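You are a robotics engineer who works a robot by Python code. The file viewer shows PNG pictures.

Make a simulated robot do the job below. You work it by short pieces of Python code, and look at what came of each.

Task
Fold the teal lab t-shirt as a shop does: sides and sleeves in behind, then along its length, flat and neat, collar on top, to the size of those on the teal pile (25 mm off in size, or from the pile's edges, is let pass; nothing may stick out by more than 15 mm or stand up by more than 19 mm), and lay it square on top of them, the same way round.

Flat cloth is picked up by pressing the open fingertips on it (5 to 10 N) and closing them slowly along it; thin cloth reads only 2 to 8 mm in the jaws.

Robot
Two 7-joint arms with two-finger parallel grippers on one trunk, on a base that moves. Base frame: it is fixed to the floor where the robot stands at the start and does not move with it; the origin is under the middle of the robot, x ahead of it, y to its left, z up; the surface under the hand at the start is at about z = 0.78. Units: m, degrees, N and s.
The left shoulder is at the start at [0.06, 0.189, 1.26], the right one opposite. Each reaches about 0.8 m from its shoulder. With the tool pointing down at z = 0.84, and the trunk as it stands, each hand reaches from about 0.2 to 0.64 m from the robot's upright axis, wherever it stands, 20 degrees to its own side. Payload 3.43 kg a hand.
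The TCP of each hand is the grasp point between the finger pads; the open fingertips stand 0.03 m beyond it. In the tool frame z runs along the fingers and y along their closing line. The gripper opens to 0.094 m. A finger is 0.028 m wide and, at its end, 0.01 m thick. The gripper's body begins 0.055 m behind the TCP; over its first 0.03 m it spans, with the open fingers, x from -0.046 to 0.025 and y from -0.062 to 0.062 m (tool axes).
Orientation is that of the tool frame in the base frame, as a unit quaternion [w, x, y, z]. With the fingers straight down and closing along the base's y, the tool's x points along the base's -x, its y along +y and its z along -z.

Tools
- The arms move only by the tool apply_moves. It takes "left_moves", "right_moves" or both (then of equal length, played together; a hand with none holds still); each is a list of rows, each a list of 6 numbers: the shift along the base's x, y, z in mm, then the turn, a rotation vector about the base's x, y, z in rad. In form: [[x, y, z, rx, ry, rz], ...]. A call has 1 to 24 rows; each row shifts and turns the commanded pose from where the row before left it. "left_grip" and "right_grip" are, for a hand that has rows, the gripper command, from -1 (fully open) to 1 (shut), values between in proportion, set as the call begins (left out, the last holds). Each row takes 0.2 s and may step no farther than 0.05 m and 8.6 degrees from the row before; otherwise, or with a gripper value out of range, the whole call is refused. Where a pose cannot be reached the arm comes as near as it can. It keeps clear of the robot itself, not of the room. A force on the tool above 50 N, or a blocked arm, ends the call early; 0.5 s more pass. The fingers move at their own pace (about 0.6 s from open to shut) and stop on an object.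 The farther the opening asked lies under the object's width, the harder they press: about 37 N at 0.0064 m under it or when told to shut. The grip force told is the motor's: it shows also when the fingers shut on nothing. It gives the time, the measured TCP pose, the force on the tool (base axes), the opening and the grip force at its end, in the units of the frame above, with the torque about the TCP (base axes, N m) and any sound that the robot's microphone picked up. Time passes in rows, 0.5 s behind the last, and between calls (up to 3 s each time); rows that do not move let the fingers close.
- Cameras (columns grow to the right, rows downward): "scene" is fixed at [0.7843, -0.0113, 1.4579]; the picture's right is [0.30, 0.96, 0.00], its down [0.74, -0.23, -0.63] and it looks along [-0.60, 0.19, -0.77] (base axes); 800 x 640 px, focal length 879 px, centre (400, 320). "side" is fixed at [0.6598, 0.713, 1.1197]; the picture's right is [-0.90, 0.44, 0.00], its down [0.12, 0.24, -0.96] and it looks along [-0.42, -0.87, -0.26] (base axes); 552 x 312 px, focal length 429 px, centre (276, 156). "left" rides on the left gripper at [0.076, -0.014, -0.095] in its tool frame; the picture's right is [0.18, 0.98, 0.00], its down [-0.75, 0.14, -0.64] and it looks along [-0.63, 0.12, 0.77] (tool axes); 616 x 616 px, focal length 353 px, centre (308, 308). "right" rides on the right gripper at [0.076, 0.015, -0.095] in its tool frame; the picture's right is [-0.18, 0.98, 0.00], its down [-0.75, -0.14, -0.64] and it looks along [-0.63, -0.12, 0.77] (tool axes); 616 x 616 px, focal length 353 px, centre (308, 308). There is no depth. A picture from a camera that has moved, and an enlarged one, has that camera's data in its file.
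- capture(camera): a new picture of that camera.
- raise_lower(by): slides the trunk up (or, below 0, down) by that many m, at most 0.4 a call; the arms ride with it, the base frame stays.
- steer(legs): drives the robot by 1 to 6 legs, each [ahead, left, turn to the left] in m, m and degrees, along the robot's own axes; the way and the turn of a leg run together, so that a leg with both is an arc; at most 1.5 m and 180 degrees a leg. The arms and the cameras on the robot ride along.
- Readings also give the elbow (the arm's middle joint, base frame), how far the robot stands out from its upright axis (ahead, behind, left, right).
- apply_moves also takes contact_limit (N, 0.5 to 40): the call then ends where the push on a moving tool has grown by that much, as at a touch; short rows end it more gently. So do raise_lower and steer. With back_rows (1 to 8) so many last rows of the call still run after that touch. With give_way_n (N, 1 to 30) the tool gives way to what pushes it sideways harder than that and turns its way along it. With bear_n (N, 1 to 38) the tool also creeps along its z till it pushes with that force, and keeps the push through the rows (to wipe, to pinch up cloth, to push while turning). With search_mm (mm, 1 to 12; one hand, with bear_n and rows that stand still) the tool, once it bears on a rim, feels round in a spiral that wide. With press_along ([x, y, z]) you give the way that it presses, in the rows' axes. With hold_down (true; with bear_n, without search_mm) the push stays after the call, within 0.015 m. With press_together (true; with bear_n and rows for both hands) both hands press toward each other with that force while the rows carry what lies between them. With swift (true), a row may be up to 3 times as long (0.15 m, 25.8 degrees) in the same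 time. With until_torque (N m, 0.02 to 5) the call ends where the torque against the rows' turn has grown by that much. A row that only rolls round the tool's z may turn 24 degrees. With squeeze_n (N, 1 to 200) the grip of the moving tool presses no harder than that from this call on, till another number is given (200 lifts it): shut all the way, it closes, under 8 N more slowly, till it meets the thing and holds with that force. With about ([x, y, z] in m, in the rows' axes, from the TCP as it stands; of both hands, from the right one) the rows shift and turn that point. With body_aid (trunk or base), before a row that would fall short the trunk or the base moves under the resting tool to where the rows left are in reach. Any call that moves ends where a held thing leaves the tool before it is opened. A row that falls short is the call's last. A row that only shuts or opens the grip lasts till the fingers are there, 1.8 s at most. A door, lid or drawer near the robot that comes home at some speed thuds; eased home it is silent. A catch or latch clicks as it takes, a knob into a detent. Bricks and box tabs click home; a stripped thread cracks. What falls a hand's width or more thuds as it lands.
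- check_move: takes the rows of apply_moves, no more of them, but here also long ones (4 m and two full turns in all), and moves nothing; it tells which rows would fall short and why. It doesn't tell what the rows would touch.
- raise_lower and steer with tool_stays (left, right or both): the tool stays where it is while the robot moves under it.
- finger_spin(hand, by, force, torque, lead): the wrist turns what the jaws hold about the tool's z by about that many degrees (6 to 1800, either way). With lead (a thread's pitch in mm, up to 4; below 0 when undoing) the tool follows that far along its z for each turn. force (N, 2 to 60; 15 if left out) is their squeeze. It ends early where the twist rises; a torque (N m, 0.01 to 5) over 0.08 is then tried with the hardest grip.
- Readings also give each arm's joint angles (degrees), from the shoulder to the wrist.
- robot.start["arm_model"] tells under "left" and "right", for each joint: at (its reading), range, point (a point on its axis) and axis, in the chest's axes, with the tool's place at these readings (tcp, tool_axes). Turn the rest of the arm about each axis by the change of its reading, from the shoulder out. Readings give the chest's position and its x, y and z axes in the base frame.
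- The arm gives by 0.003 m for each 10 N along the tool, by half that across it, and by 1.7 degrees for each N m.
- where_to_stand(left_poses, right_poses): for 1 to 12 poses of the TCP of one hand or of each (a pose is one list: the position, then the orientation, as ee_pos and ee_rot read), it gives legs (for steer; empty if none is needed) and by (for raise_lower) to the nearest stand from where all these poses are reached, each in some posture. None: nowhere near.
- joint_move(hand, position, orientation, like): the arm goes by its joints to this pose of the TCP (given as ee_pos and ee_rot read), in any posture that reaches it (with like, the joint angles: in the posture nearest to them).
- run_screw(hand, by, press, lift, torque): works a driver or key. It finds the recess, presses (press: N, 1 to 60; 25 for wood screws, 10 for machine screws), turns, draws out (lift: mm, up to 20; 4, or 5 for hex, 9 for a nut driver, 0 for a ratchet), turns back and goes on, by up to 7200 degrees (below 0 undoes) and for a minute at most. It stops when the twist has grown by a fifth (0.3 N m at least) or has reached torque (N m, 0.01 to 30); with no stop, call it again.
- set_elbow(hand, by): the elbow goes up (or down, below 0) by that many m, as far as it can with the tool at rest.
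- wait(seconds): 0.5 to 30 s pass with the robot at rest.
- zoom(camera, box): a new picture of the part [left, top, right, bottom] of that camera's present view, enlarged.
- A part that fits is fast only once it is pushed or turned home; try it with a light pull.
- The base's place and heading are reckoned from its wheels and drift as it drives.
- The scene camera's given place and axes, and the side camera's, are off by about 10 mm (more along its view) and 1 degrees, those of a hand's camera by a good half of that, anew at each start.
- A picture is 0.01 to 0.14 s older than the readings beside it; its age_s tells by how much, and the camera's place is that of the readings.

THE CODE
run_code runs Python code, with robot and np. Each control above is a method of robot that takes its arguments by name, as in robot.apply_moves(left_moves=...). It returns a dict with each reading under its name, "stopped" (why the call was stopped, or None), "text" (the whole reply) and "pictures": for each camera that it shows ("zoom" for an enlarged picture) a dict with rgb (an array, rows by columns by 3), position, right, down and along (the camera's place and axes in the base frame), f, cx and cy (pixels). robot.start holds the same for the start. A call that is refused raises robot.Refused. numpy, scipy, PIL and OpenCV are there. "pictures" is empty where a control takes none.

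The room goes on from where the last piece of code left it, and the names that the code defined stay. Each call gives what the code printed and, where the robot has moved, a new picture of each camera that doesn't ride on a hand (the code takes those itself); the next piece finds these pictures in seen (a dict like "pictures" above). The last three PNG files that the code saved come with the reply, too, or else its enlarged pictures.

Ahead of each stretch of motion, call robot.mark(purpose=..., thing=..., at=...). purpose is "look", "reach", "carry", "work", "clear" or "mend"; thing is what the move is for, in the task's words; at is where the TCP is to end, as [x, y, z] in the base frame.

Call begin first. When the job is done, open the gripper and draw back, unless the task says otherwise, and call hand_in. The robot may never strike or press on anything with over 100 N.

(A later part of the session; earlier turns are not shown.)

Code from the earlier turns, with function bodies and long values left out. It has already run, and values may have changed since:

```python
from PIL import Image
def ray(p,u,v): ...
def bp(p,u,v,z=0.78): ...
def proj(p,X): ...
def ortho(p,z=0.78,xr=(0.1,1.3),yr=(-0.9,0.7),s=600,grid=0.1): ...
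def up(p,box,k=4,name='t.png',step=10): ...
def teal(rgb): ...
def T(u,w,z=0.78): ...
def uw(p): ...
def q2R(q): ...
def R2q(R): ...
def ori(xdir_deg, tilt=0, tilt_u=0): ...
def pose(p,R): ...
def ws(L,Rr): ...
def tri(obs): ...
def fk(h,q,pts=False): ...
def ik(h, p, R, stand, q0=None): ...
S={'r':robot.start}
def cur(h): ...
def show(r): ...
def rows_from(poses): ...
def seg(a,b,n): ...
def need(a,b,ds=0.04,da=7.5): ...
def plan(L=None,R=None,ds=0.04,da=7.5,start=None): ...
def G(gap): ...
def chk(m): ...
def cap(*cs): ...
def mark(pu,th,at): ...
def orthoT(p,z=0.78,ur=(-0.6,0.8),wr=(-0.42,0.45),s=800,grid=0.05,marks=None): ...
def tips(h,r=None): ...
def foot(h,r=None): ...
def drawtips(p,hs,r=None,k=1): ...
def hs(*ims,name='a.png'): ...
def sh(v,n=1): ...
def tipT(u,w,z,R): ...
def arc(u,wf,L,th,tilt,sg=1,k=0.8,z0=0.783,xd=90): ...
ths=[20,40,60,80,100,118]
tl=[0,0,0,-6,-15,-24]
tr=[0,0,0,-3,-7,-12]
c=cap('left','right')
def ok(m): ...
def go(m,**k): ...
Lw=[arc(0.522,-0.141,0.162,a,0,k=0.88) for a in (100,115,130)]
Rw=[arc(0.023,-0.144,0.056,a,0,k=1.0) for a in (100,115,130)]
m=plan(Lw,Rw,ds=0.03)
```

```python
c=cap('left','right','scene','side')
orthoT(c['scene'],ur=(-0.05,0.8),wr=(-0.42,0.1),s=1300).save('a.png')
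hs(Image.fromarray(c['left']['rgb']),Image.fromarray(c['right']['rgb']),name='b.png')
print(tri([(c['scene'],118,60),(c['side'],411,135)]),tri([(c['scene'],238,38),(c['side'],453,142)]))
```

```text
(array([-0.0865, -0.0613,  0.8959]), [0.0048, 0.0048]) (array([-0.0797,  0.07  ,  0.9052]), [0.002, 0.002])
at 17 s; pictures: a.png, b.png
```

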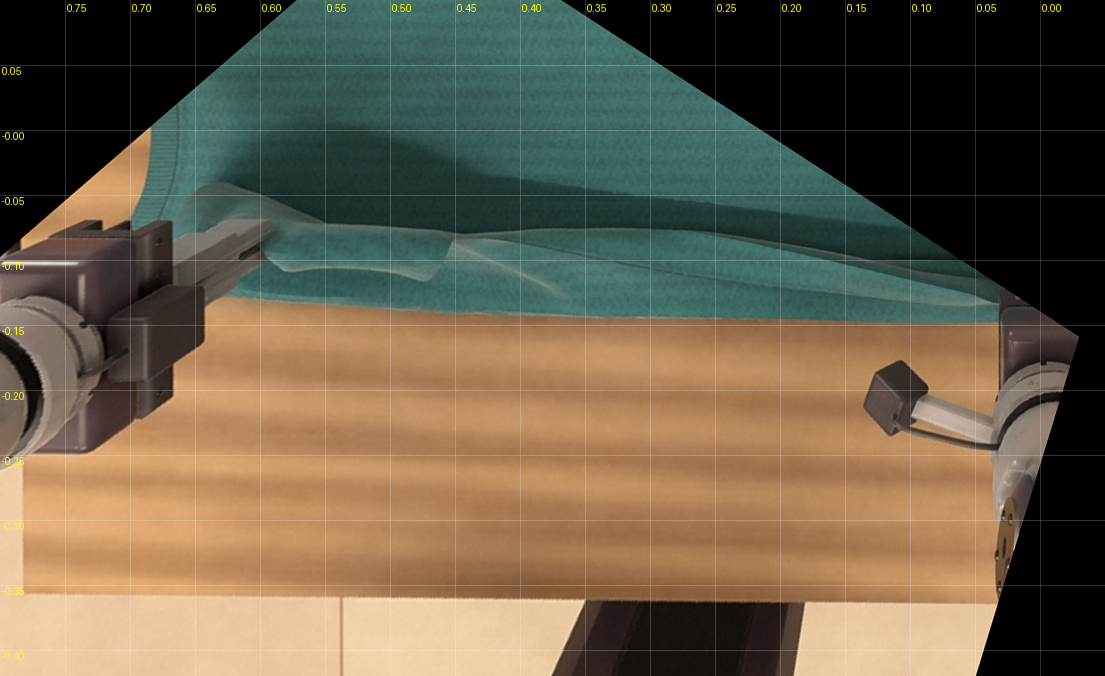

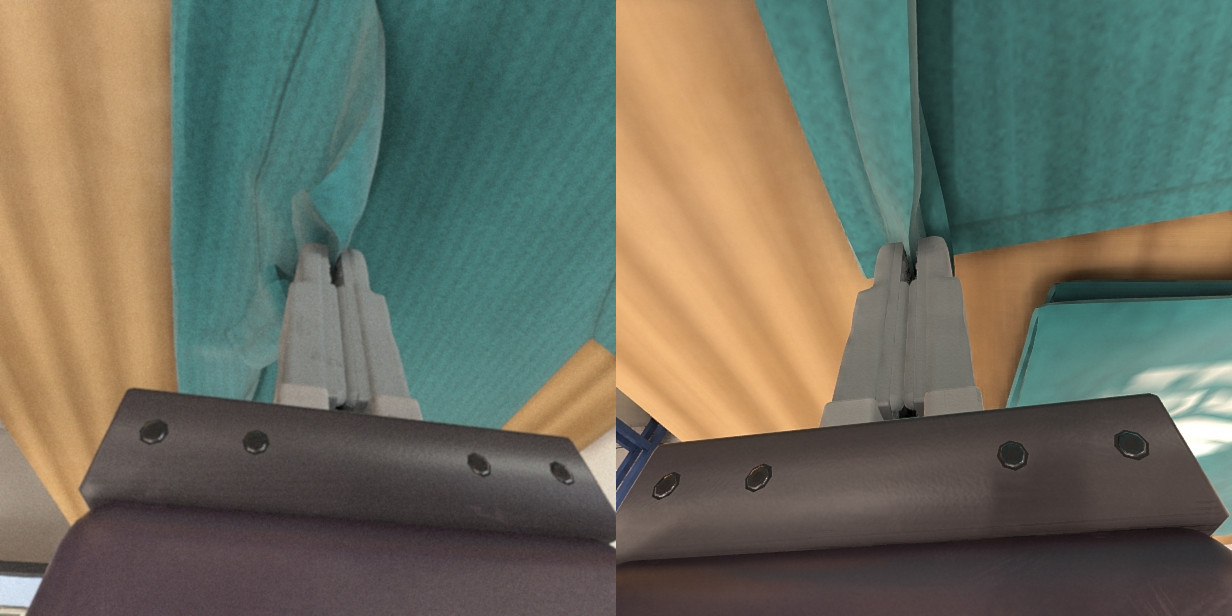

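```python
mark('work','teal lab t-shirt, fold near side and sleeve in',cur('left')[0])
r=show(robot.steer(legs=[[0.205,0.04,0]],tool_stays='both'))
print(r['text'][:300])
c=cap('left','right','scene','side')
hs(Image.fromarray(c['left']['rgb']),Image.fromarray(c['right']['rgb']),name='b.png')
```

```text
t 18.2 stopped None base [0.0476, 0.0091, -0.0] chest z 1.3188
  left uw [ 0.5223 -0.0354] z 0.9208 tip [ 0.5223 -0.0355] 0.8908 F [0.1, 0.2, -0.2] gap 0.0035 gf 37.1 q [22.0, 71.6, -3.8, 111.2, 1.1, 1.1, -97.4]
  right uw [ 0.0227 -0.1048] z 0.8557 tip [ 0.0227 -0.1049] 0.8257 F [0.0, 0.4, 0.3] gap 0.0042 gf 37.3 q [-1.4, 75.2, 15.8, 78.7, -0.5, 10.4, 76.2]
time_s: 18.2
left_ee_pos: [0.4352, 0.3304, 0.9208]
left_ee_rot: [-0.001, 0.603, 0.798, -0.001]
left_wrist_force: [0.1, 0.2, -0.2]
left_torque: [-0.05, 0.01, 0.02]
left_finger_gap: 0.0035
left_gripper_force: 37.1
left_joint angles: [22.0, 71.6, -3.8, 111.2, 1.1, 1.1, -97.4]
left_elbow: [0.396, 0.3148
at 19 s; pictures: scene, side, b.png
```

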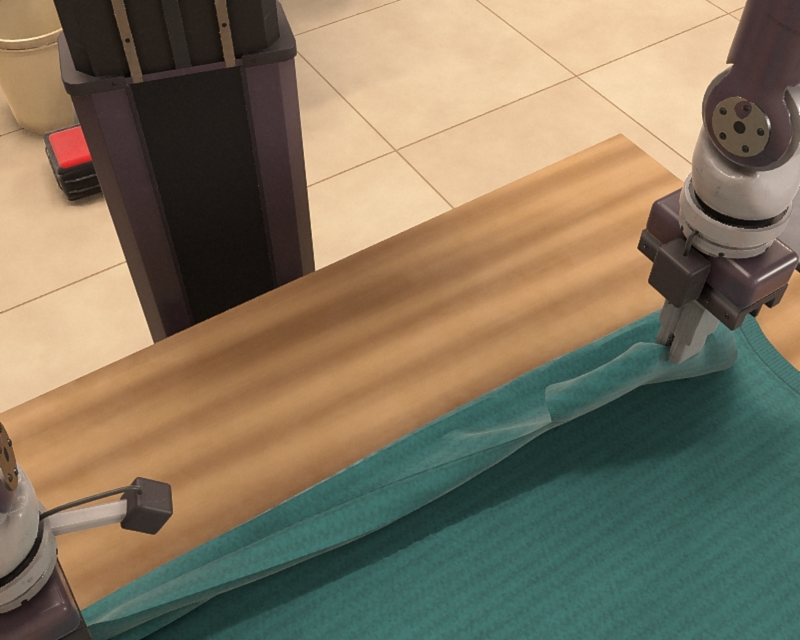

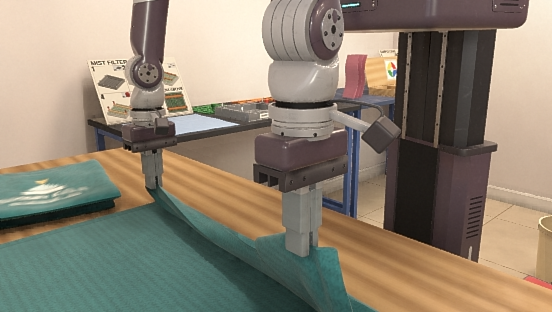

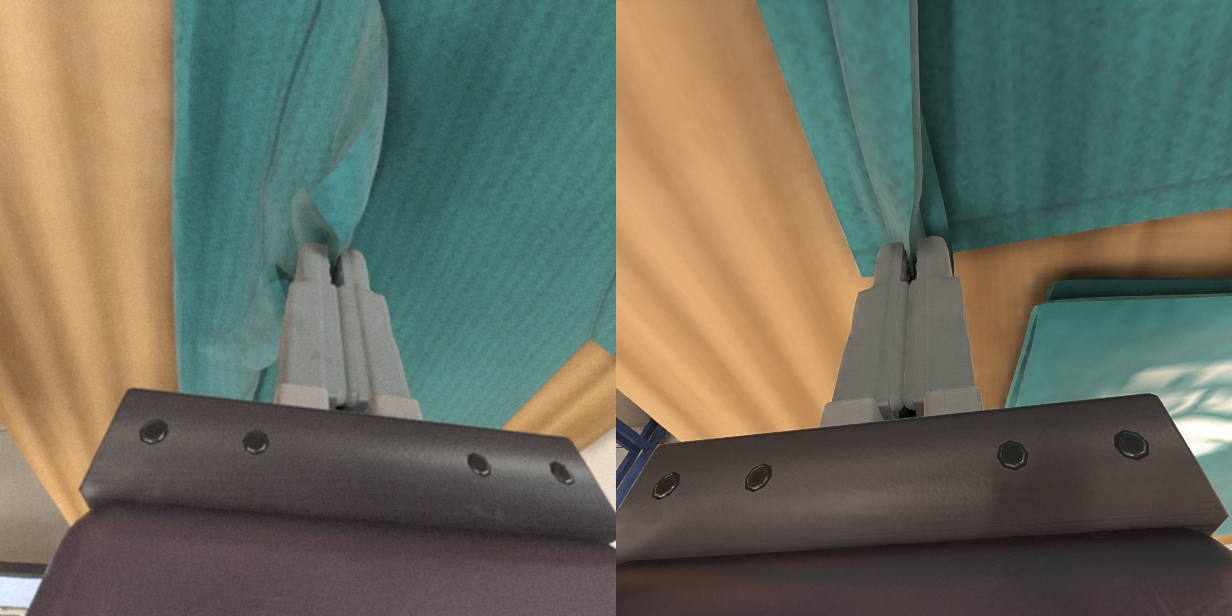

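```python
print(r['text']); print(r.keys())
```

```text
time_s: 18.2
left_ee_pos: [0.4352, 0.3304, 0.9208]
left_ee_rot: [-0.001, 0.603, 0.798, -0.001]
left_wrist_force: [0.1, 0.2, -0.2]
left_torque: [-0.05, 0.01, 0.02]
left_finger_gap: 0.0035
left_gripper_force: 37.1
left_joint angles: [22.0, 71.6, -3.8, 111.2, 1.1, 1.1, -97.4]
left_elbow: [0.396, 0.3148, 1.397]
right_ee_pos: [0.5045, -0.1692, 0.8557]
right_ee_rot: [-0.002, 0.604, 0.797, -0.002]
right_wrist_force: [0.0, 0.4, 0.3]
right_torque: [-0.01, -0.03, -0.01]
right_finger_gap: 0.0042
right_gripper_force: 37.3
right_joint angles: [-1.4, 75.2, 15.8, 78.7, -0.5, 10.4, 76.2]
right_elbow: [0.42, -0.1711, 1.323]
trunk travel left (down, up): [-0.891, 0.099]
robot x, y, heading: [0.0476, 0.0091, -0.0]
stands out: [0.51, 0.25, 0.42, 0.26]
chest position: [0.0519, 0.0099, 1.3188]
chest axes: [[1.0, 0.0008, -0.0032], [-0.0008, 1.0, -0.0004], [0.0032, 0.0004, 1.0]]
cut short: leg 1
dict_keys(['stopped', 'text', 'time_s', 'left_ee_pos', 'left_ee_rot', 'left_wrist_force', 'left_torque', 'left_finger_gap', 'left_gripper_force', 'left_joint angles', 'left_elbow', 'right_ee_pos', 'right_ee_rot', 'right_wrist_force', 'right_torque', 'right_finger_gap', 'right_gripper_force', 'right_joint angles', 'right_elbow', 'trunk travel left (down, up)', 'robot x, y, heading', 'stands out', 'chest position', 'chest axes', 'cut short', 'pictures'])
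at 19 s; pictures: none, as the robot has not moved
```

```python
for zc_ in (1.32,1.22,1.15):
    st=(0.0495,0.0095,0,zc_)
    for tl in (0,-15,-25):
        print(zc_,tl,ik('left',*tipT(0.522,0.025,0.795,ori(90,tl)),st,S['r']['left_joint angles']),ik('right',*tipT(0.023,-0.085,0.795,ori(90,tl)),st,S['r']['right_joint angles']))
    print('  brush',ik('left',*tipT(0.522,0.12,0.79,ori(90,0)),st,S['r']['left_joint angles']),ik('right',*tipT(0.023,-0.01,0.79,ori(90,0)),st,S['r']['right_joint angles']))
```

```text
1.32 0 (array([ 21.,  94.,  -8.,  81.,   0.,  13., -95.]), 0.0) (array([-2., 85., 12., 68., -0., 15., 77.]), 0.0)
1.32 -15 (array([ 20., 105., -13.,  59.,  -2.,  44., -93.]), 0.0) (array([-4., 98.,  2., 50., -4., 45., 82.]), 0.0)
1.32 -25 (array([ 20., 107., -12.,  52.,  -2.,  53., -93.]), 21.6) (array([ -5., 107., -12.,  51.,  -6.,  53.,  83.]), 21.5)
  brush (array([ 20., 114., -14.,  37.,   0.,  44., -94.]), 0.0) (array([ -4., 101.,  -0.,  44.,  -0.,  35.,  79.]), 0.0)
1.22 0 (array([ 21.,  77.,  -8.,  98.,   0.,  14., -95.]), 0.0) (array([-2., 66., 14., 84., -0., 16., 77.]), 0.0)
1.22 -15 (array([ 20.,  85., -12.,  80.,  -2.,  42., -93.]), 0.0) (array([-4., 76.,  6., 69., -4., 43., 82.]), 0.0)
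1.22 -25 (array([ 20.,  89., -12.,  71.,  -2.,  53., -93.]), 14.9) (array([ -5.,  89., -12.,  71.,  -6.,  53.,  83.]), 14.7)
  brush (array([ 20.,  91., -14.,  68.,   0.,  36., -94.]), 0.0) (array([-4., 78.,  5., 65., -0., 32., 79.]), 0.0)
1.15 0 (array([ 21.,  66., -10., 106.,   0.,  18., -95.]), 0.0) (array([-2., 55., 13., 92., -0., 20., 77.]), 0.0)
1.15 -15 (array([ 20.,  75., -13.,  89.,  -2.,  45., -93.]), 0.0) (array([-4., 65.,  6., 77., -4., 46., 82.]), 0.0)
1.15 -25 (array([ 20.,  77., -12.,  82.,  -2.,  53., -93.]), 18.5) (array([ -5.,  77., -12.,  82.,  -6.,  53.,  83.]), 18.2)
  brush (array([ 20.,  80., -15.,  77.,   0.,  38., -94.]), 0.0) (array([-4., 67.,  6., 73., -0., 34., 79.]), 0.0)
at 19 s; pictures: none, as the robot has not moved
```

```python
Lw=[tipT(0.522,-0.012,0.858,ori(90,-5)),tipT(0.522,0.006,0.825,ori(90,-10)),tipT(0.522,0.016,0.798,ori(90,-14))]
Rw=[tipT(0.023,-0.094,0.817,ori(90,-5)),tipT(0.023,-0.085,0.805,ori(90,-10)),tipT(0.023,-0.080,0.794,ori(90,-14))]
mark('work','teal lab t-shirt, fold near side and sleeve in',Lw[-1][0])
go(plan(Lw,Rw,ds=0.02))
def look(name='b.png'):
    c=cap('left','right','scene','side'); hs(Image.fromarray(c['left']['rgb']),Image.fromarray(c['right']['rgb']),name=name); return c
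c=look()
orthoT(c['scene'],ur=(-0.05,0.8),wr=(-0.3,0.2),s=1300).save('a.png')
```

```text
7 rows: every row is in reach
t 20.7 stopped None base [0.0473, 0.0091, -0.0] chest z 1.3189
  left uw [0.522  0.0217] z 0.8272 tip [0.522  0.0145] 0.7981 F [0.2, -0.2, 0.3] gap 0.0035 gf 36.9 q [20.5, 99.8, -11.3, 67.7, -1.8, 37.4, -93.4]
  right uw [ 0.0231 -0.0727] z 0.8236 tip [ 0.0231 -0.0799] 0.7945 F [0.4, -0.4, -0.4] gap 0.0042 gf 36.6 q [-3.8, 96.3, 2.7, 51.4, -4.1, 43.0, 81.5]
at 21 s; pictures: scene, side, b.png, a.png
```

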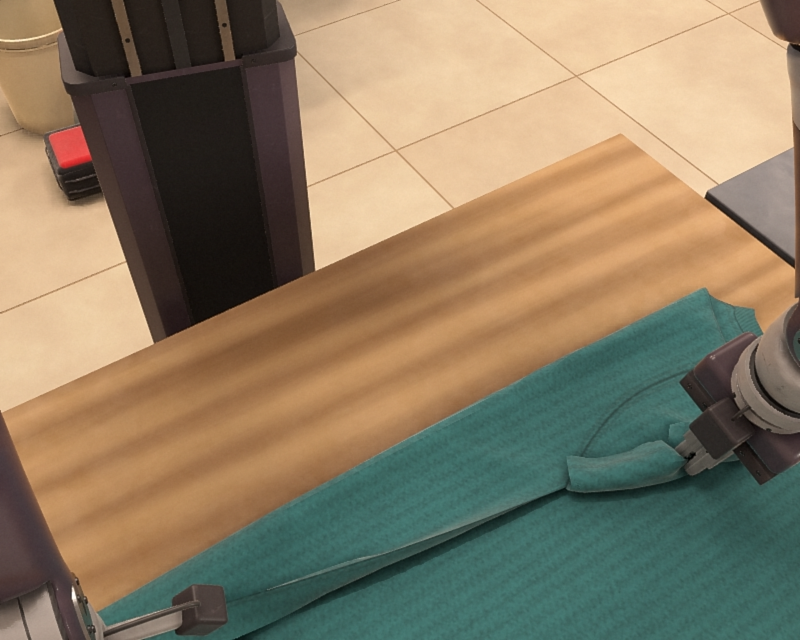

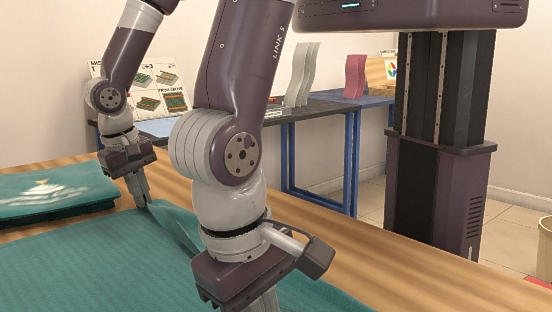

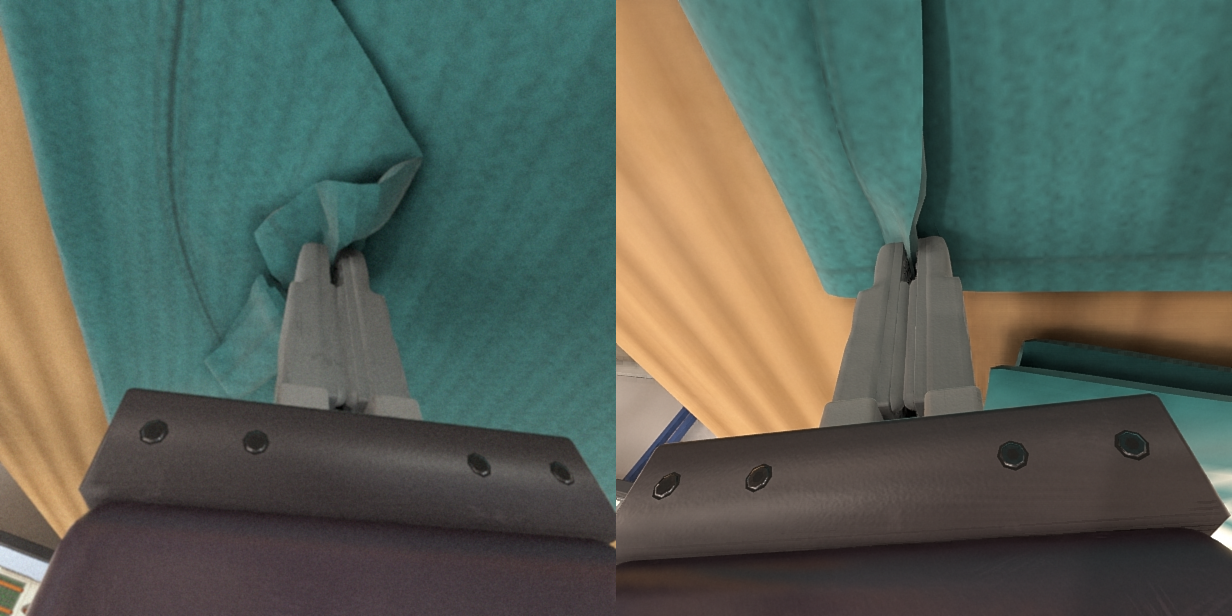

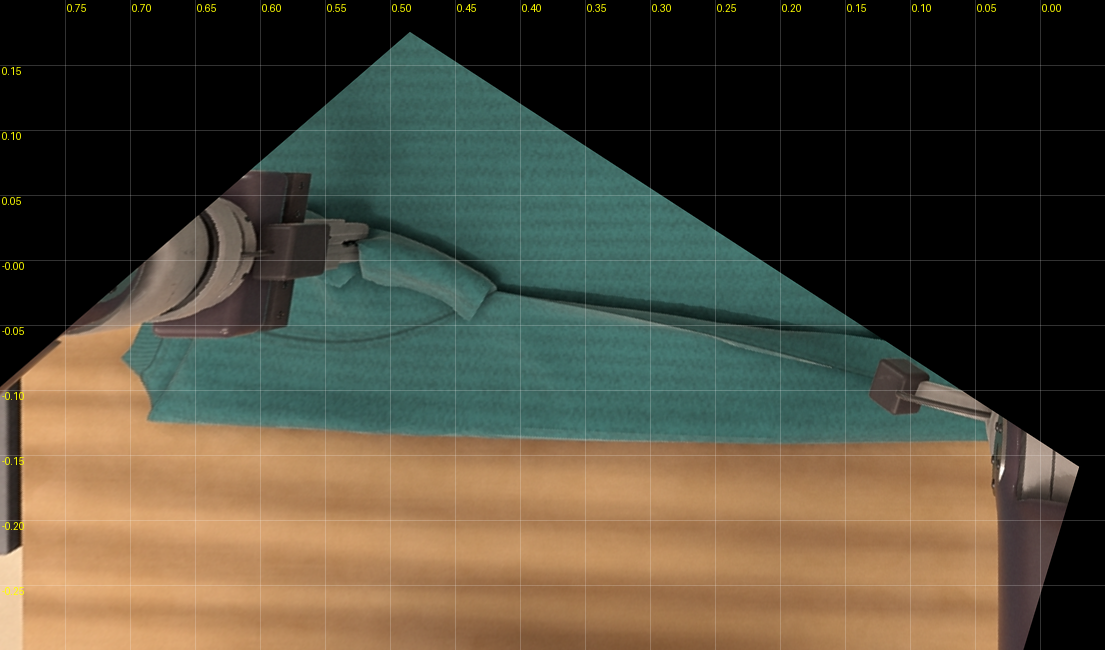

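```python
Lw=[tipT(0.523,-0.03,0.84,ori(90,0)),tipT(0.524,-0.085,0.895,ori(90,0)),tipT(0.524,-0.135,0.93,ori(90,0)),tipT(0.524,-0.165,0.91,ori(90,0))]
mark('mend','teal lab t-shirt, reset the near crease at the shoulder',Lw[-1][0])
go(plan(Lw,None,ds=0.022))
c=look()
orthoT(c['scene'],ur=(-0.05,0.8),wr=(-0.3,0.2),s=1300).save('a.png')
```

```text
13 rows: every row is in reach
t 23.6 stopped None base [0.0473, 0.0091, -0.0] chest z 1.3189
  left uw [ 0.5244 -0.1645] z 0.9396 tip [ 0.5244 -0.1646] 0.9096 F [0.4, -0.2, 0.0] gap 0.0035 gf 36.9 q [26.1, 62.0, 11.1, 131.0, -0.2, -24.0, -100.2]
  right uw [ 0.0231 -0.0728] z 0.8236 tip [ 0.0231 -0.0799] 0.7945 F [0.2, 0.1, -0.1] gap 0.0042 gf 37.4 q [-3.8, 96.5, 2.6, 51.2, -4.0, 43.1, 81.5]
at 24 s; pictures: scene, side, b.png, a.png
```

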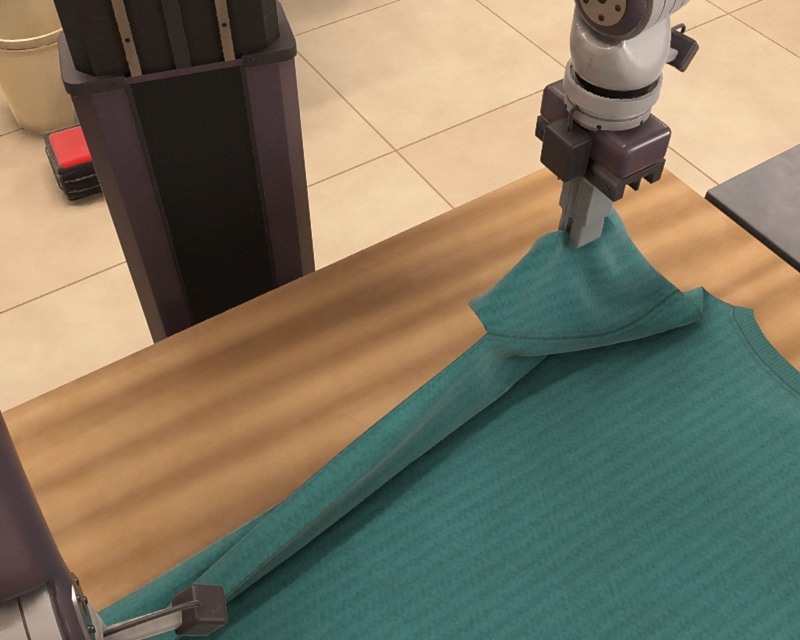

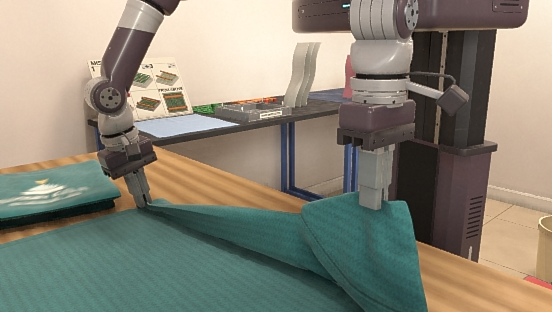

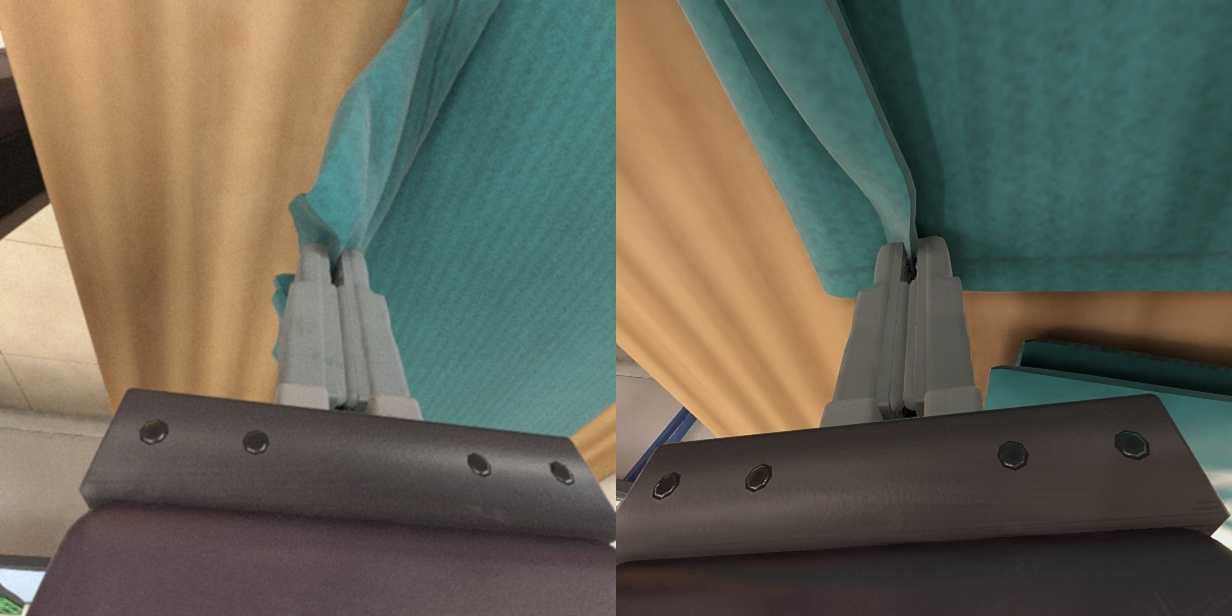

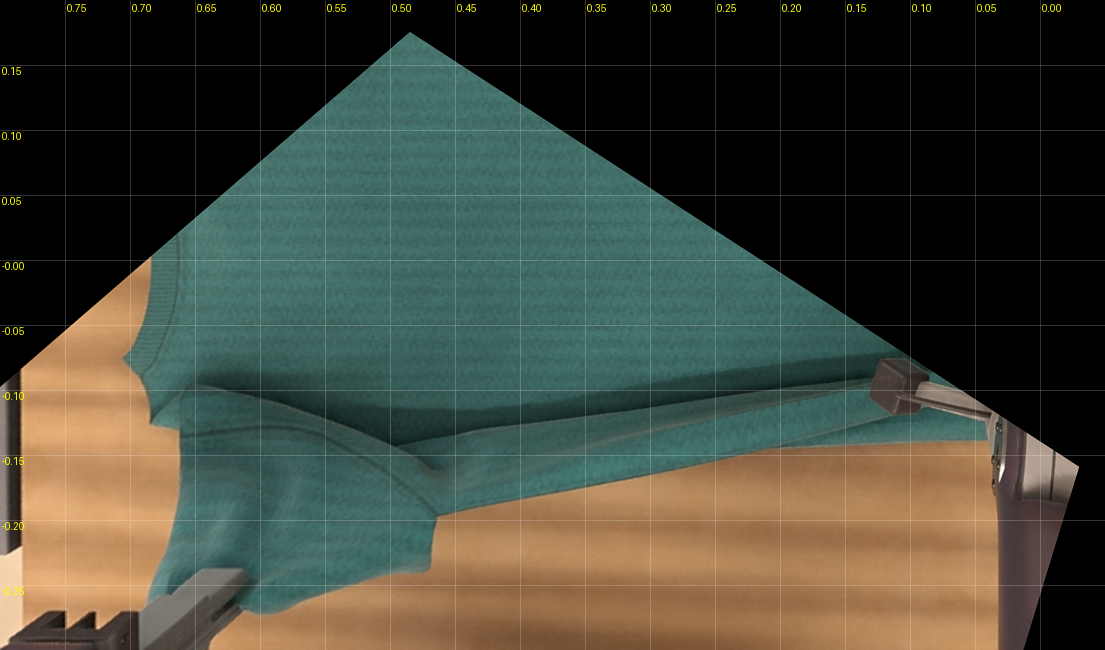

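```python
Lw=[tipT(0.522,-0.19,0.925,ori(90,0)),tipT(0.521,-0.215,0.925,ori(90,0)),tipT(0.521,-0.24,0.905,ori(90,0))]
Rw=[tipT(0.023,-0.11,0.815,ori(90,-8)),tipT(0.023,-0.14,0.835,ori(90,-3)),tipT(0.023,-0.165,0.828,ori(90,0))]
m=plan(Lw,Rw,ds=0.018)
mark('mend','teal lab t-shirt, reset the near crease at the shoulder',Lw[-1][0])
go(m)
c=look()
orthoT(c['scene'],ur=(-0.05,0.8),wr=(-0.3,0.2),s=1300).save('a.png')
```

```text
8 rows: every row is in reach
t 26.4 stopped None base [0.0473, 0.0091, -0.0] chest z 1.3188
  left uw [ 0.5207 -0.2399] z 0.936 tip [ 0.5207 -0.2398] 0.906 F [0.1, -0.1, -0.2] gap 0.0035 gf 37.0 q [29.5, 64.4, 20.9, 136.6, 0.2, -42.1, -103.8]
  right uw [ 0.0237 -0.1652] z 0.8581 tip [ 0.0236 -0.1655] 0.8281 F [0.2, -0.2, -0.3] gap 0.0038 gf 36.6 q [0.9, 67.1, 27.4, 85.1, -13.2, 0.8, 86.3]
at 28 s; pictures: scene, side, b.png, a.png
```

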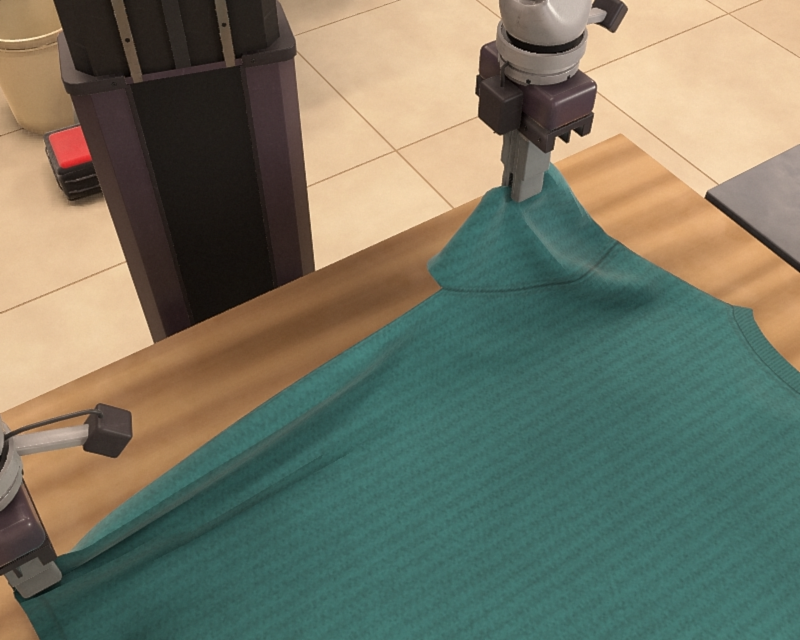

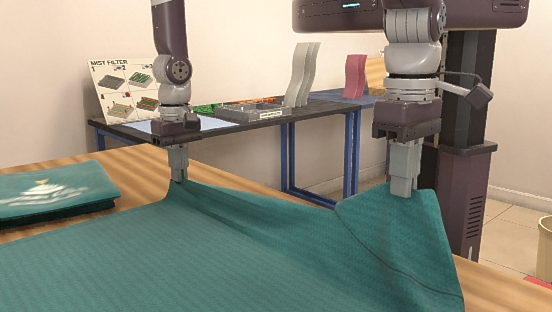

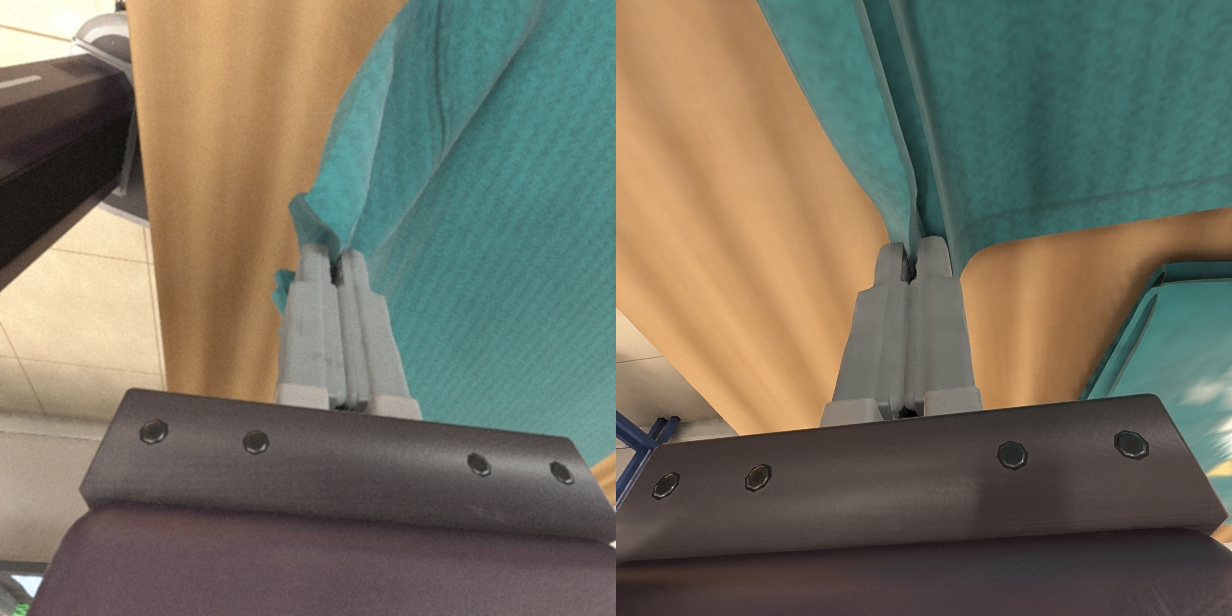

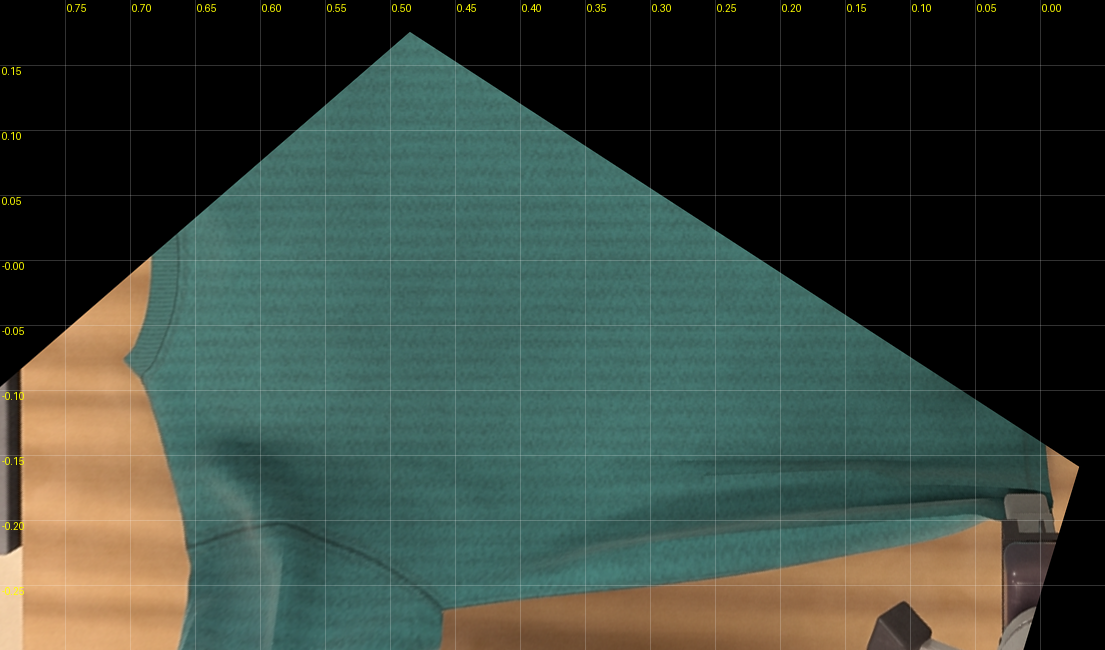

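```python
lp=[(-0.19,0.122,0),(-0.15,0.128,0),(-0.11,0.108,0),(-0.06,0.068,0),(-0.02,0.036,-4),(0.0,0.02,-10)]
rp=[(-0.155,0.047,0),(-0.143,0.048,0),(-0.125,0.040,0),(-0.105,0.028,-3),(-0.093,0.018,-7),(-0.087,0.013,-12)]
Lw=[tipT(0.524,w,0.782+h,ori(90,t)) for w,h,t in lp]; Rw=[tipT(0.023,w,0.782+h,ori(90,t)) for w,h,t in rp]
mark('work','teal lab t-shirt, fold near side and sleeve in',Lw[-1][0])
go(plan(Lw,Rw,ds=0.025))
c=look()
orthoT(c['scene'],ur=(-0.05,0.8),wr=(-0.3,0.2),s=1300).save('a.png')
```

```text
15 rows: every row is in reach
t 31.1 stopped None base [0.0473, 0.0091, -0.0] chest z 1.323
  left uw [0.5236 0.0041] z 0.831 tip [ 0.5236 -0.001 ] 0.8014 F [-0.1, -0.1, 0.0] gap 0.0035 gf 37.0 q [21.0, 92.2, -3.2, 75.2, -2.2, 25.5, -93.2]
  right uw [ 0.0226 -0.0812] z 0.8242 tip [ 0.0226 -0.0873] 0.7948 F [0.5, 0.1, 0.3] gap 0.0042 gf 37.0 q [-3.3, 97.4, -3.8, 61.9, -4.2, 35.8, 81.5]
at 31 s; pictures: scene, side, b.png, a.png
```

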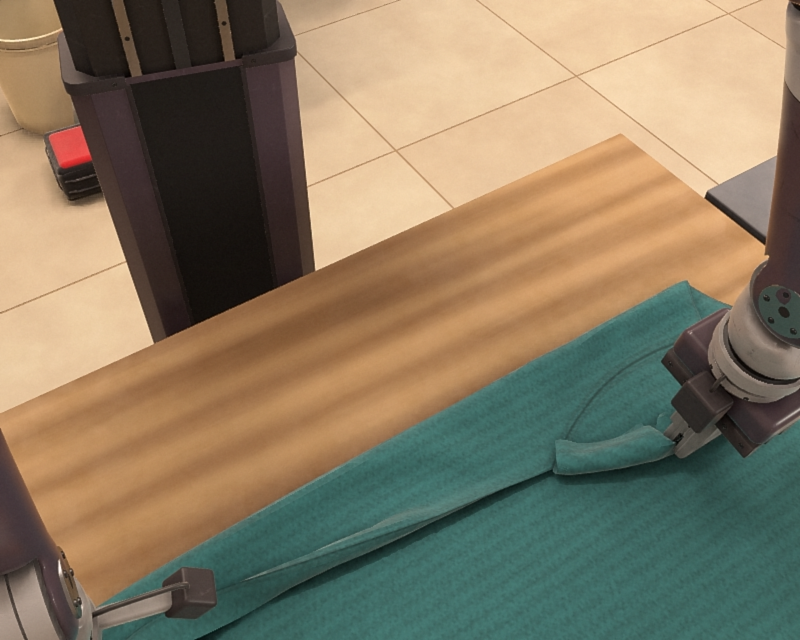

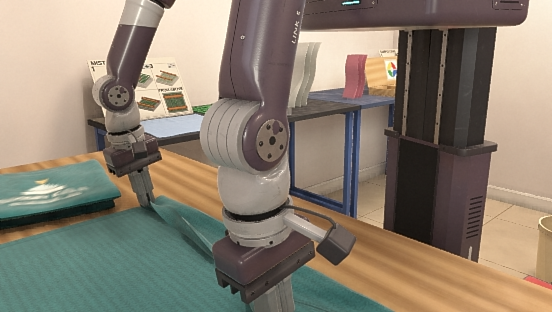

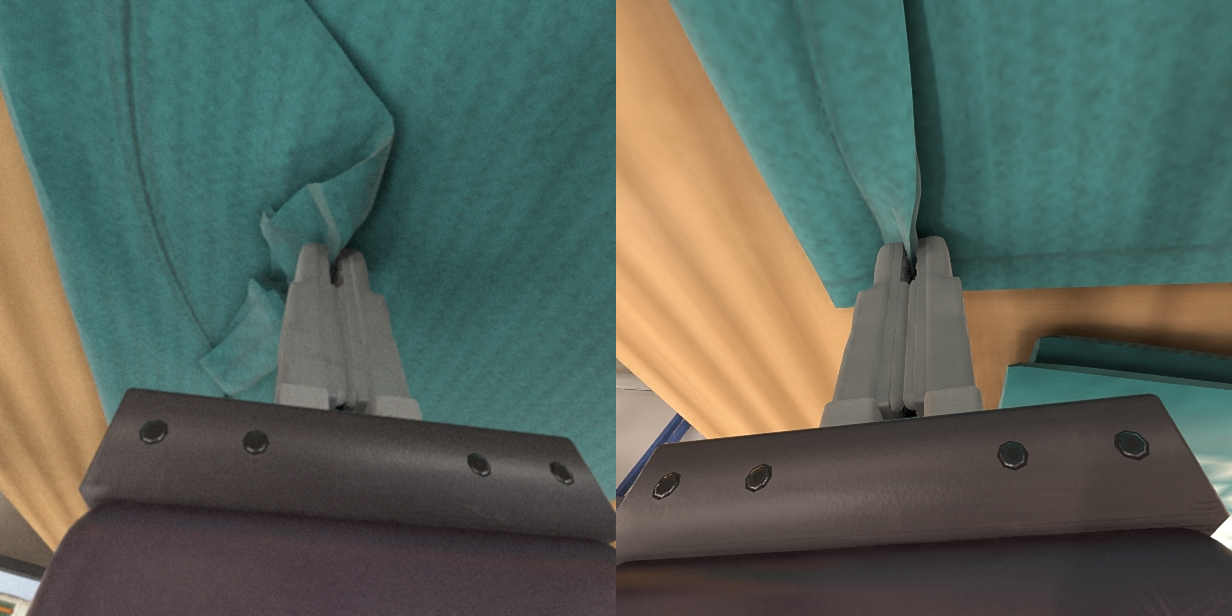

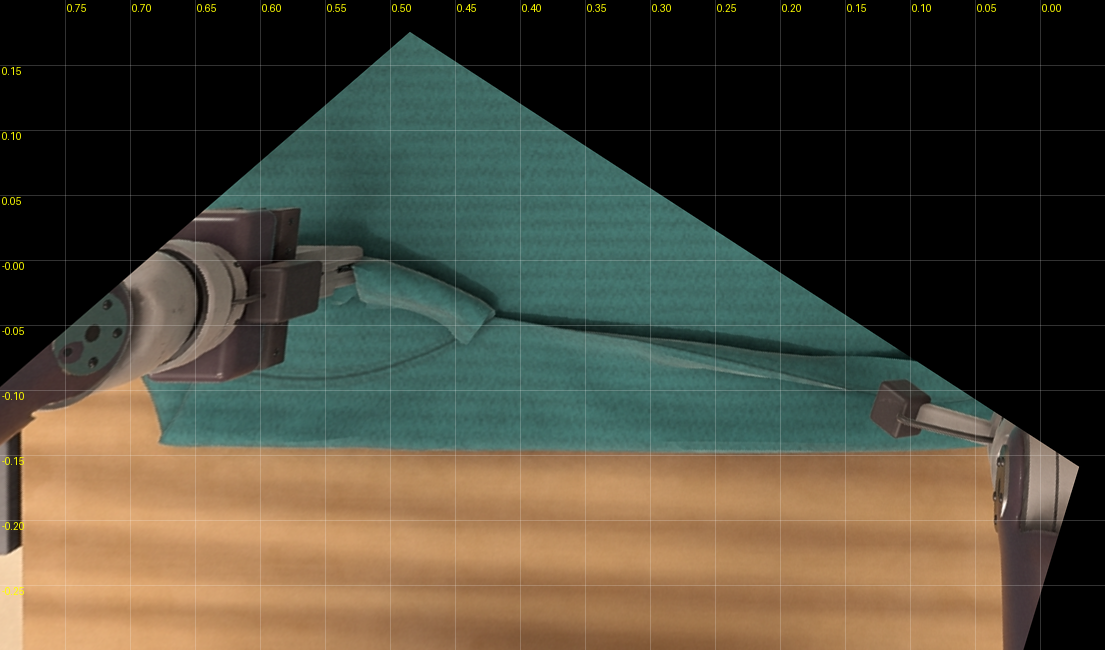

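```python
go(plan([tipT(0.523,0.005,0.796,ori(90,-12))],[tipT(0.023,-0.077,0.793,ori(90,-13))],ds=0.006))
mark('clear','teal lab t-shirt, near flap',T(0.523,0.025,0.825))
go(plan([tipT(0.523,0.021,0.797,ori(90,-10))],[tipT(0.023,-0.061,0.794,ori(90,-10))],ds=0.009),left_grip=G(0.034),right_grip=G(0.034))
c=look()
orthoT(c['scene'],ur=(-0.05,0.8),wr=(-0.3,0.2),s=1300).save('a.png')
```

```text
2 rows: every row is in reach
t 32.1 stopped None base [0.0473, 0.0091, -0.0] chest z 1.323
  left uw [0.523  0.0121] z 0.8252 tip [0.5229 0.0058] 0.7959 F [0.1, -0.1, 0.0] gap 0.0035 gf 36.6 q [20.8, 96.0, -5.0, 69.0, -1.9, 32.1, -93.3]
  right uw [ 0.0231 -0.07  ] z 0.8224 tip [ 0.0232 -0.0766] 0.7931 F [-0.2, -0.3, -0.1] gap 0.0042 gf 36.7 q [-3.8, 101.0, -5.8, 55.8, -3.9, 41.4, 81.0]
2 rows: every row is in reach
t 33.0 stopped None base [0.0473, 0.0091, -0.0] chest z 1.323
  left uw [0.5227 0.0262] z 0.8264 tip [0.5227 0.021 ] 0.7969 F [0.0, -0.1, 0.0] gap 0.0336 gf 0.0 q [20.7, 96.3, -5.4, 67.5, -1.7, 31.5, -93.4]
  right uw [ 0.0232 -0.0556] z 0.823 tip [ 0.0232 -0.061 ] 0.7935 F [0.0, -0.5, -0.5] gap 0.0339 gf 0.2 q [-4.0, 101.9, -6.4, 53.6, -3.2, 41.1, 81.0]
at 33 s; pictures: scene, side, b.png, a.png
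```

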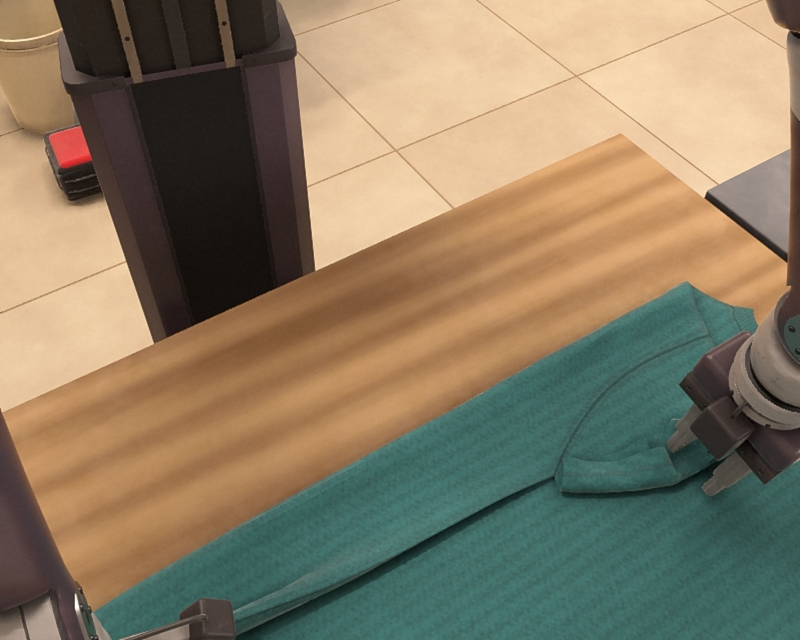

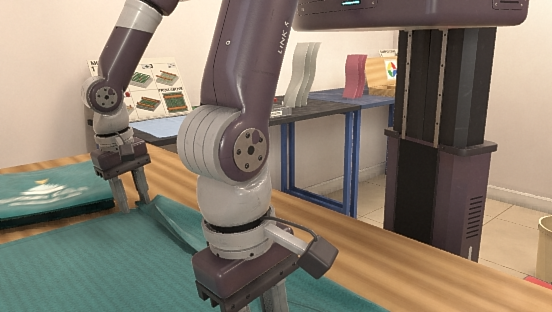

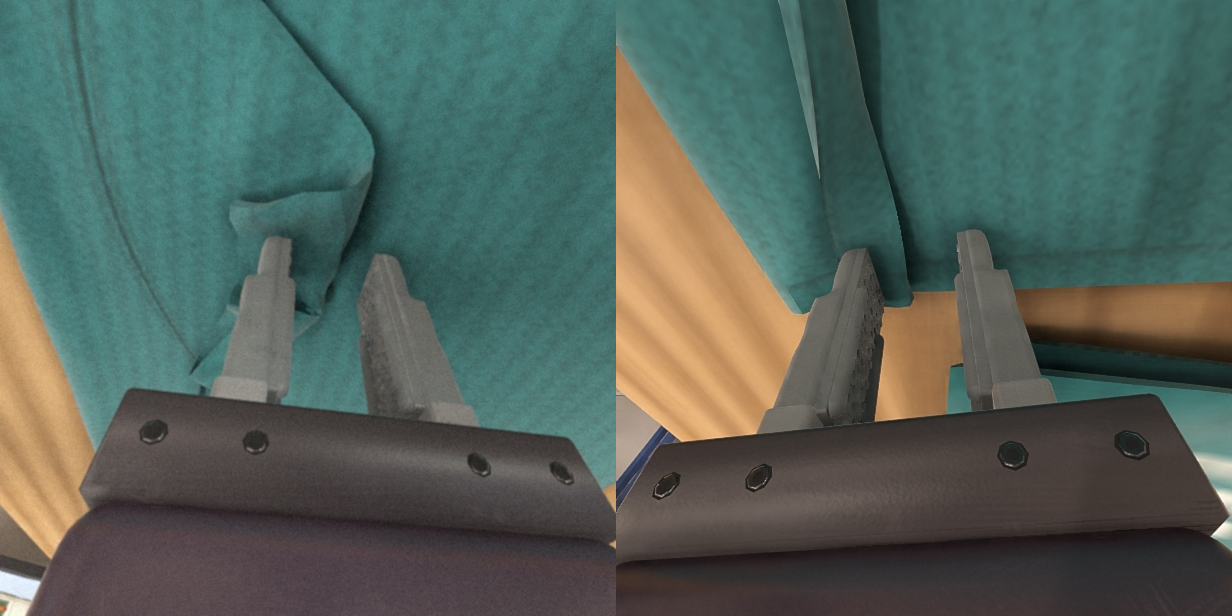

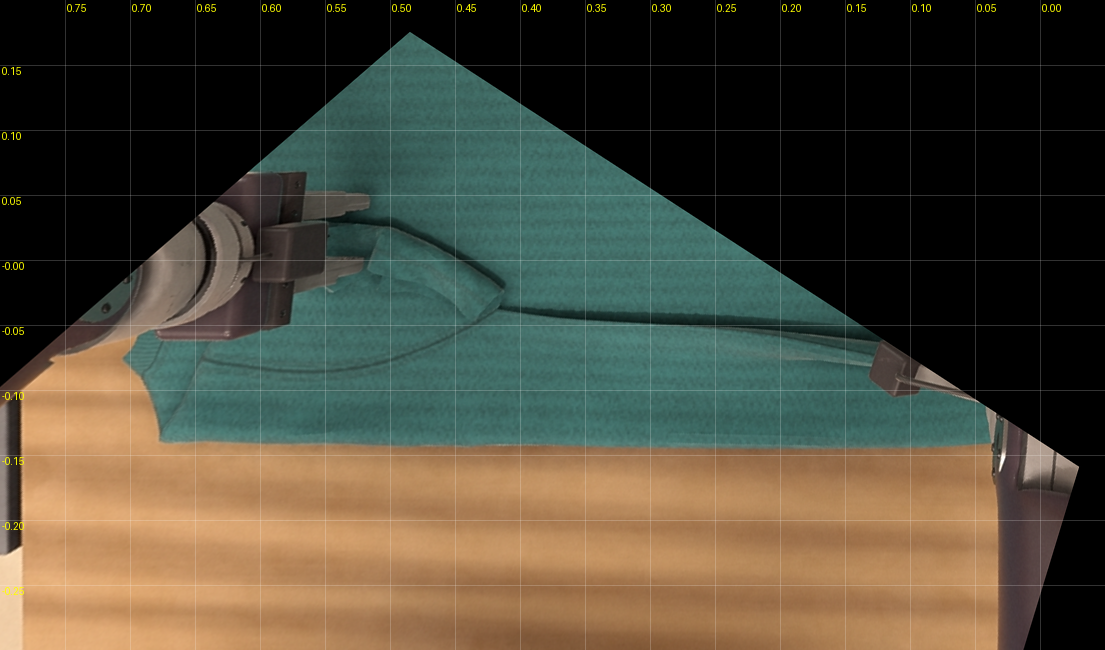

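```python
Lw=[tipT(0.521,0.026,0.7915,ori(90,2)),tipT(0.516,0.06,0.7905,ori(90,5)),tipT(0.512,0.10,0.7895,ori(90,5))]
Rw=[tipT(0.023,-0.056,0.7915,ori(90,0)),tipT(0.023,-0.035,0.7905,ori(90,4)),tipT(0.023,-0.012,0.790,ori(90,4))]
mark('work','teal lab t-shirt, stroke the near flap flat',Lw[-1][0])
go(plan(Lw,Rw,ds=0.01,da=5))
c=look()
orthoT(c['scene'],ur=(-0.05,0.8),wr=(-0.3,0.2),s=1300).save('a.png')
```

```text
12 rows: every row is in reach
t 35.9 stopped None base [0.0473, 0.0091, -0.0] chest z 1.323
  left uw [0.512  0.0971] z 0.8194 tip [0.5119 0.0997] 0.7895 F [0.0, -0.1, 0.1] gap 0.0336 gf 0.0 q [19.3, 99.6, -6.0, 59.9, 1.3, 21.4, -94.7]
  right uw [ 0.0235 -0.0143] z 0.8202 tip [ 0.0234 -0.0123] 0.7903 F [-0.2, -0.1, 0.7] gap 0.0339 gf 0.0 q [-3.8, 98.9, -3.8, 57.2, 1.9, 23.6, 76.3]
at 36 s; pictures: scene, side, b.png, a.png
```

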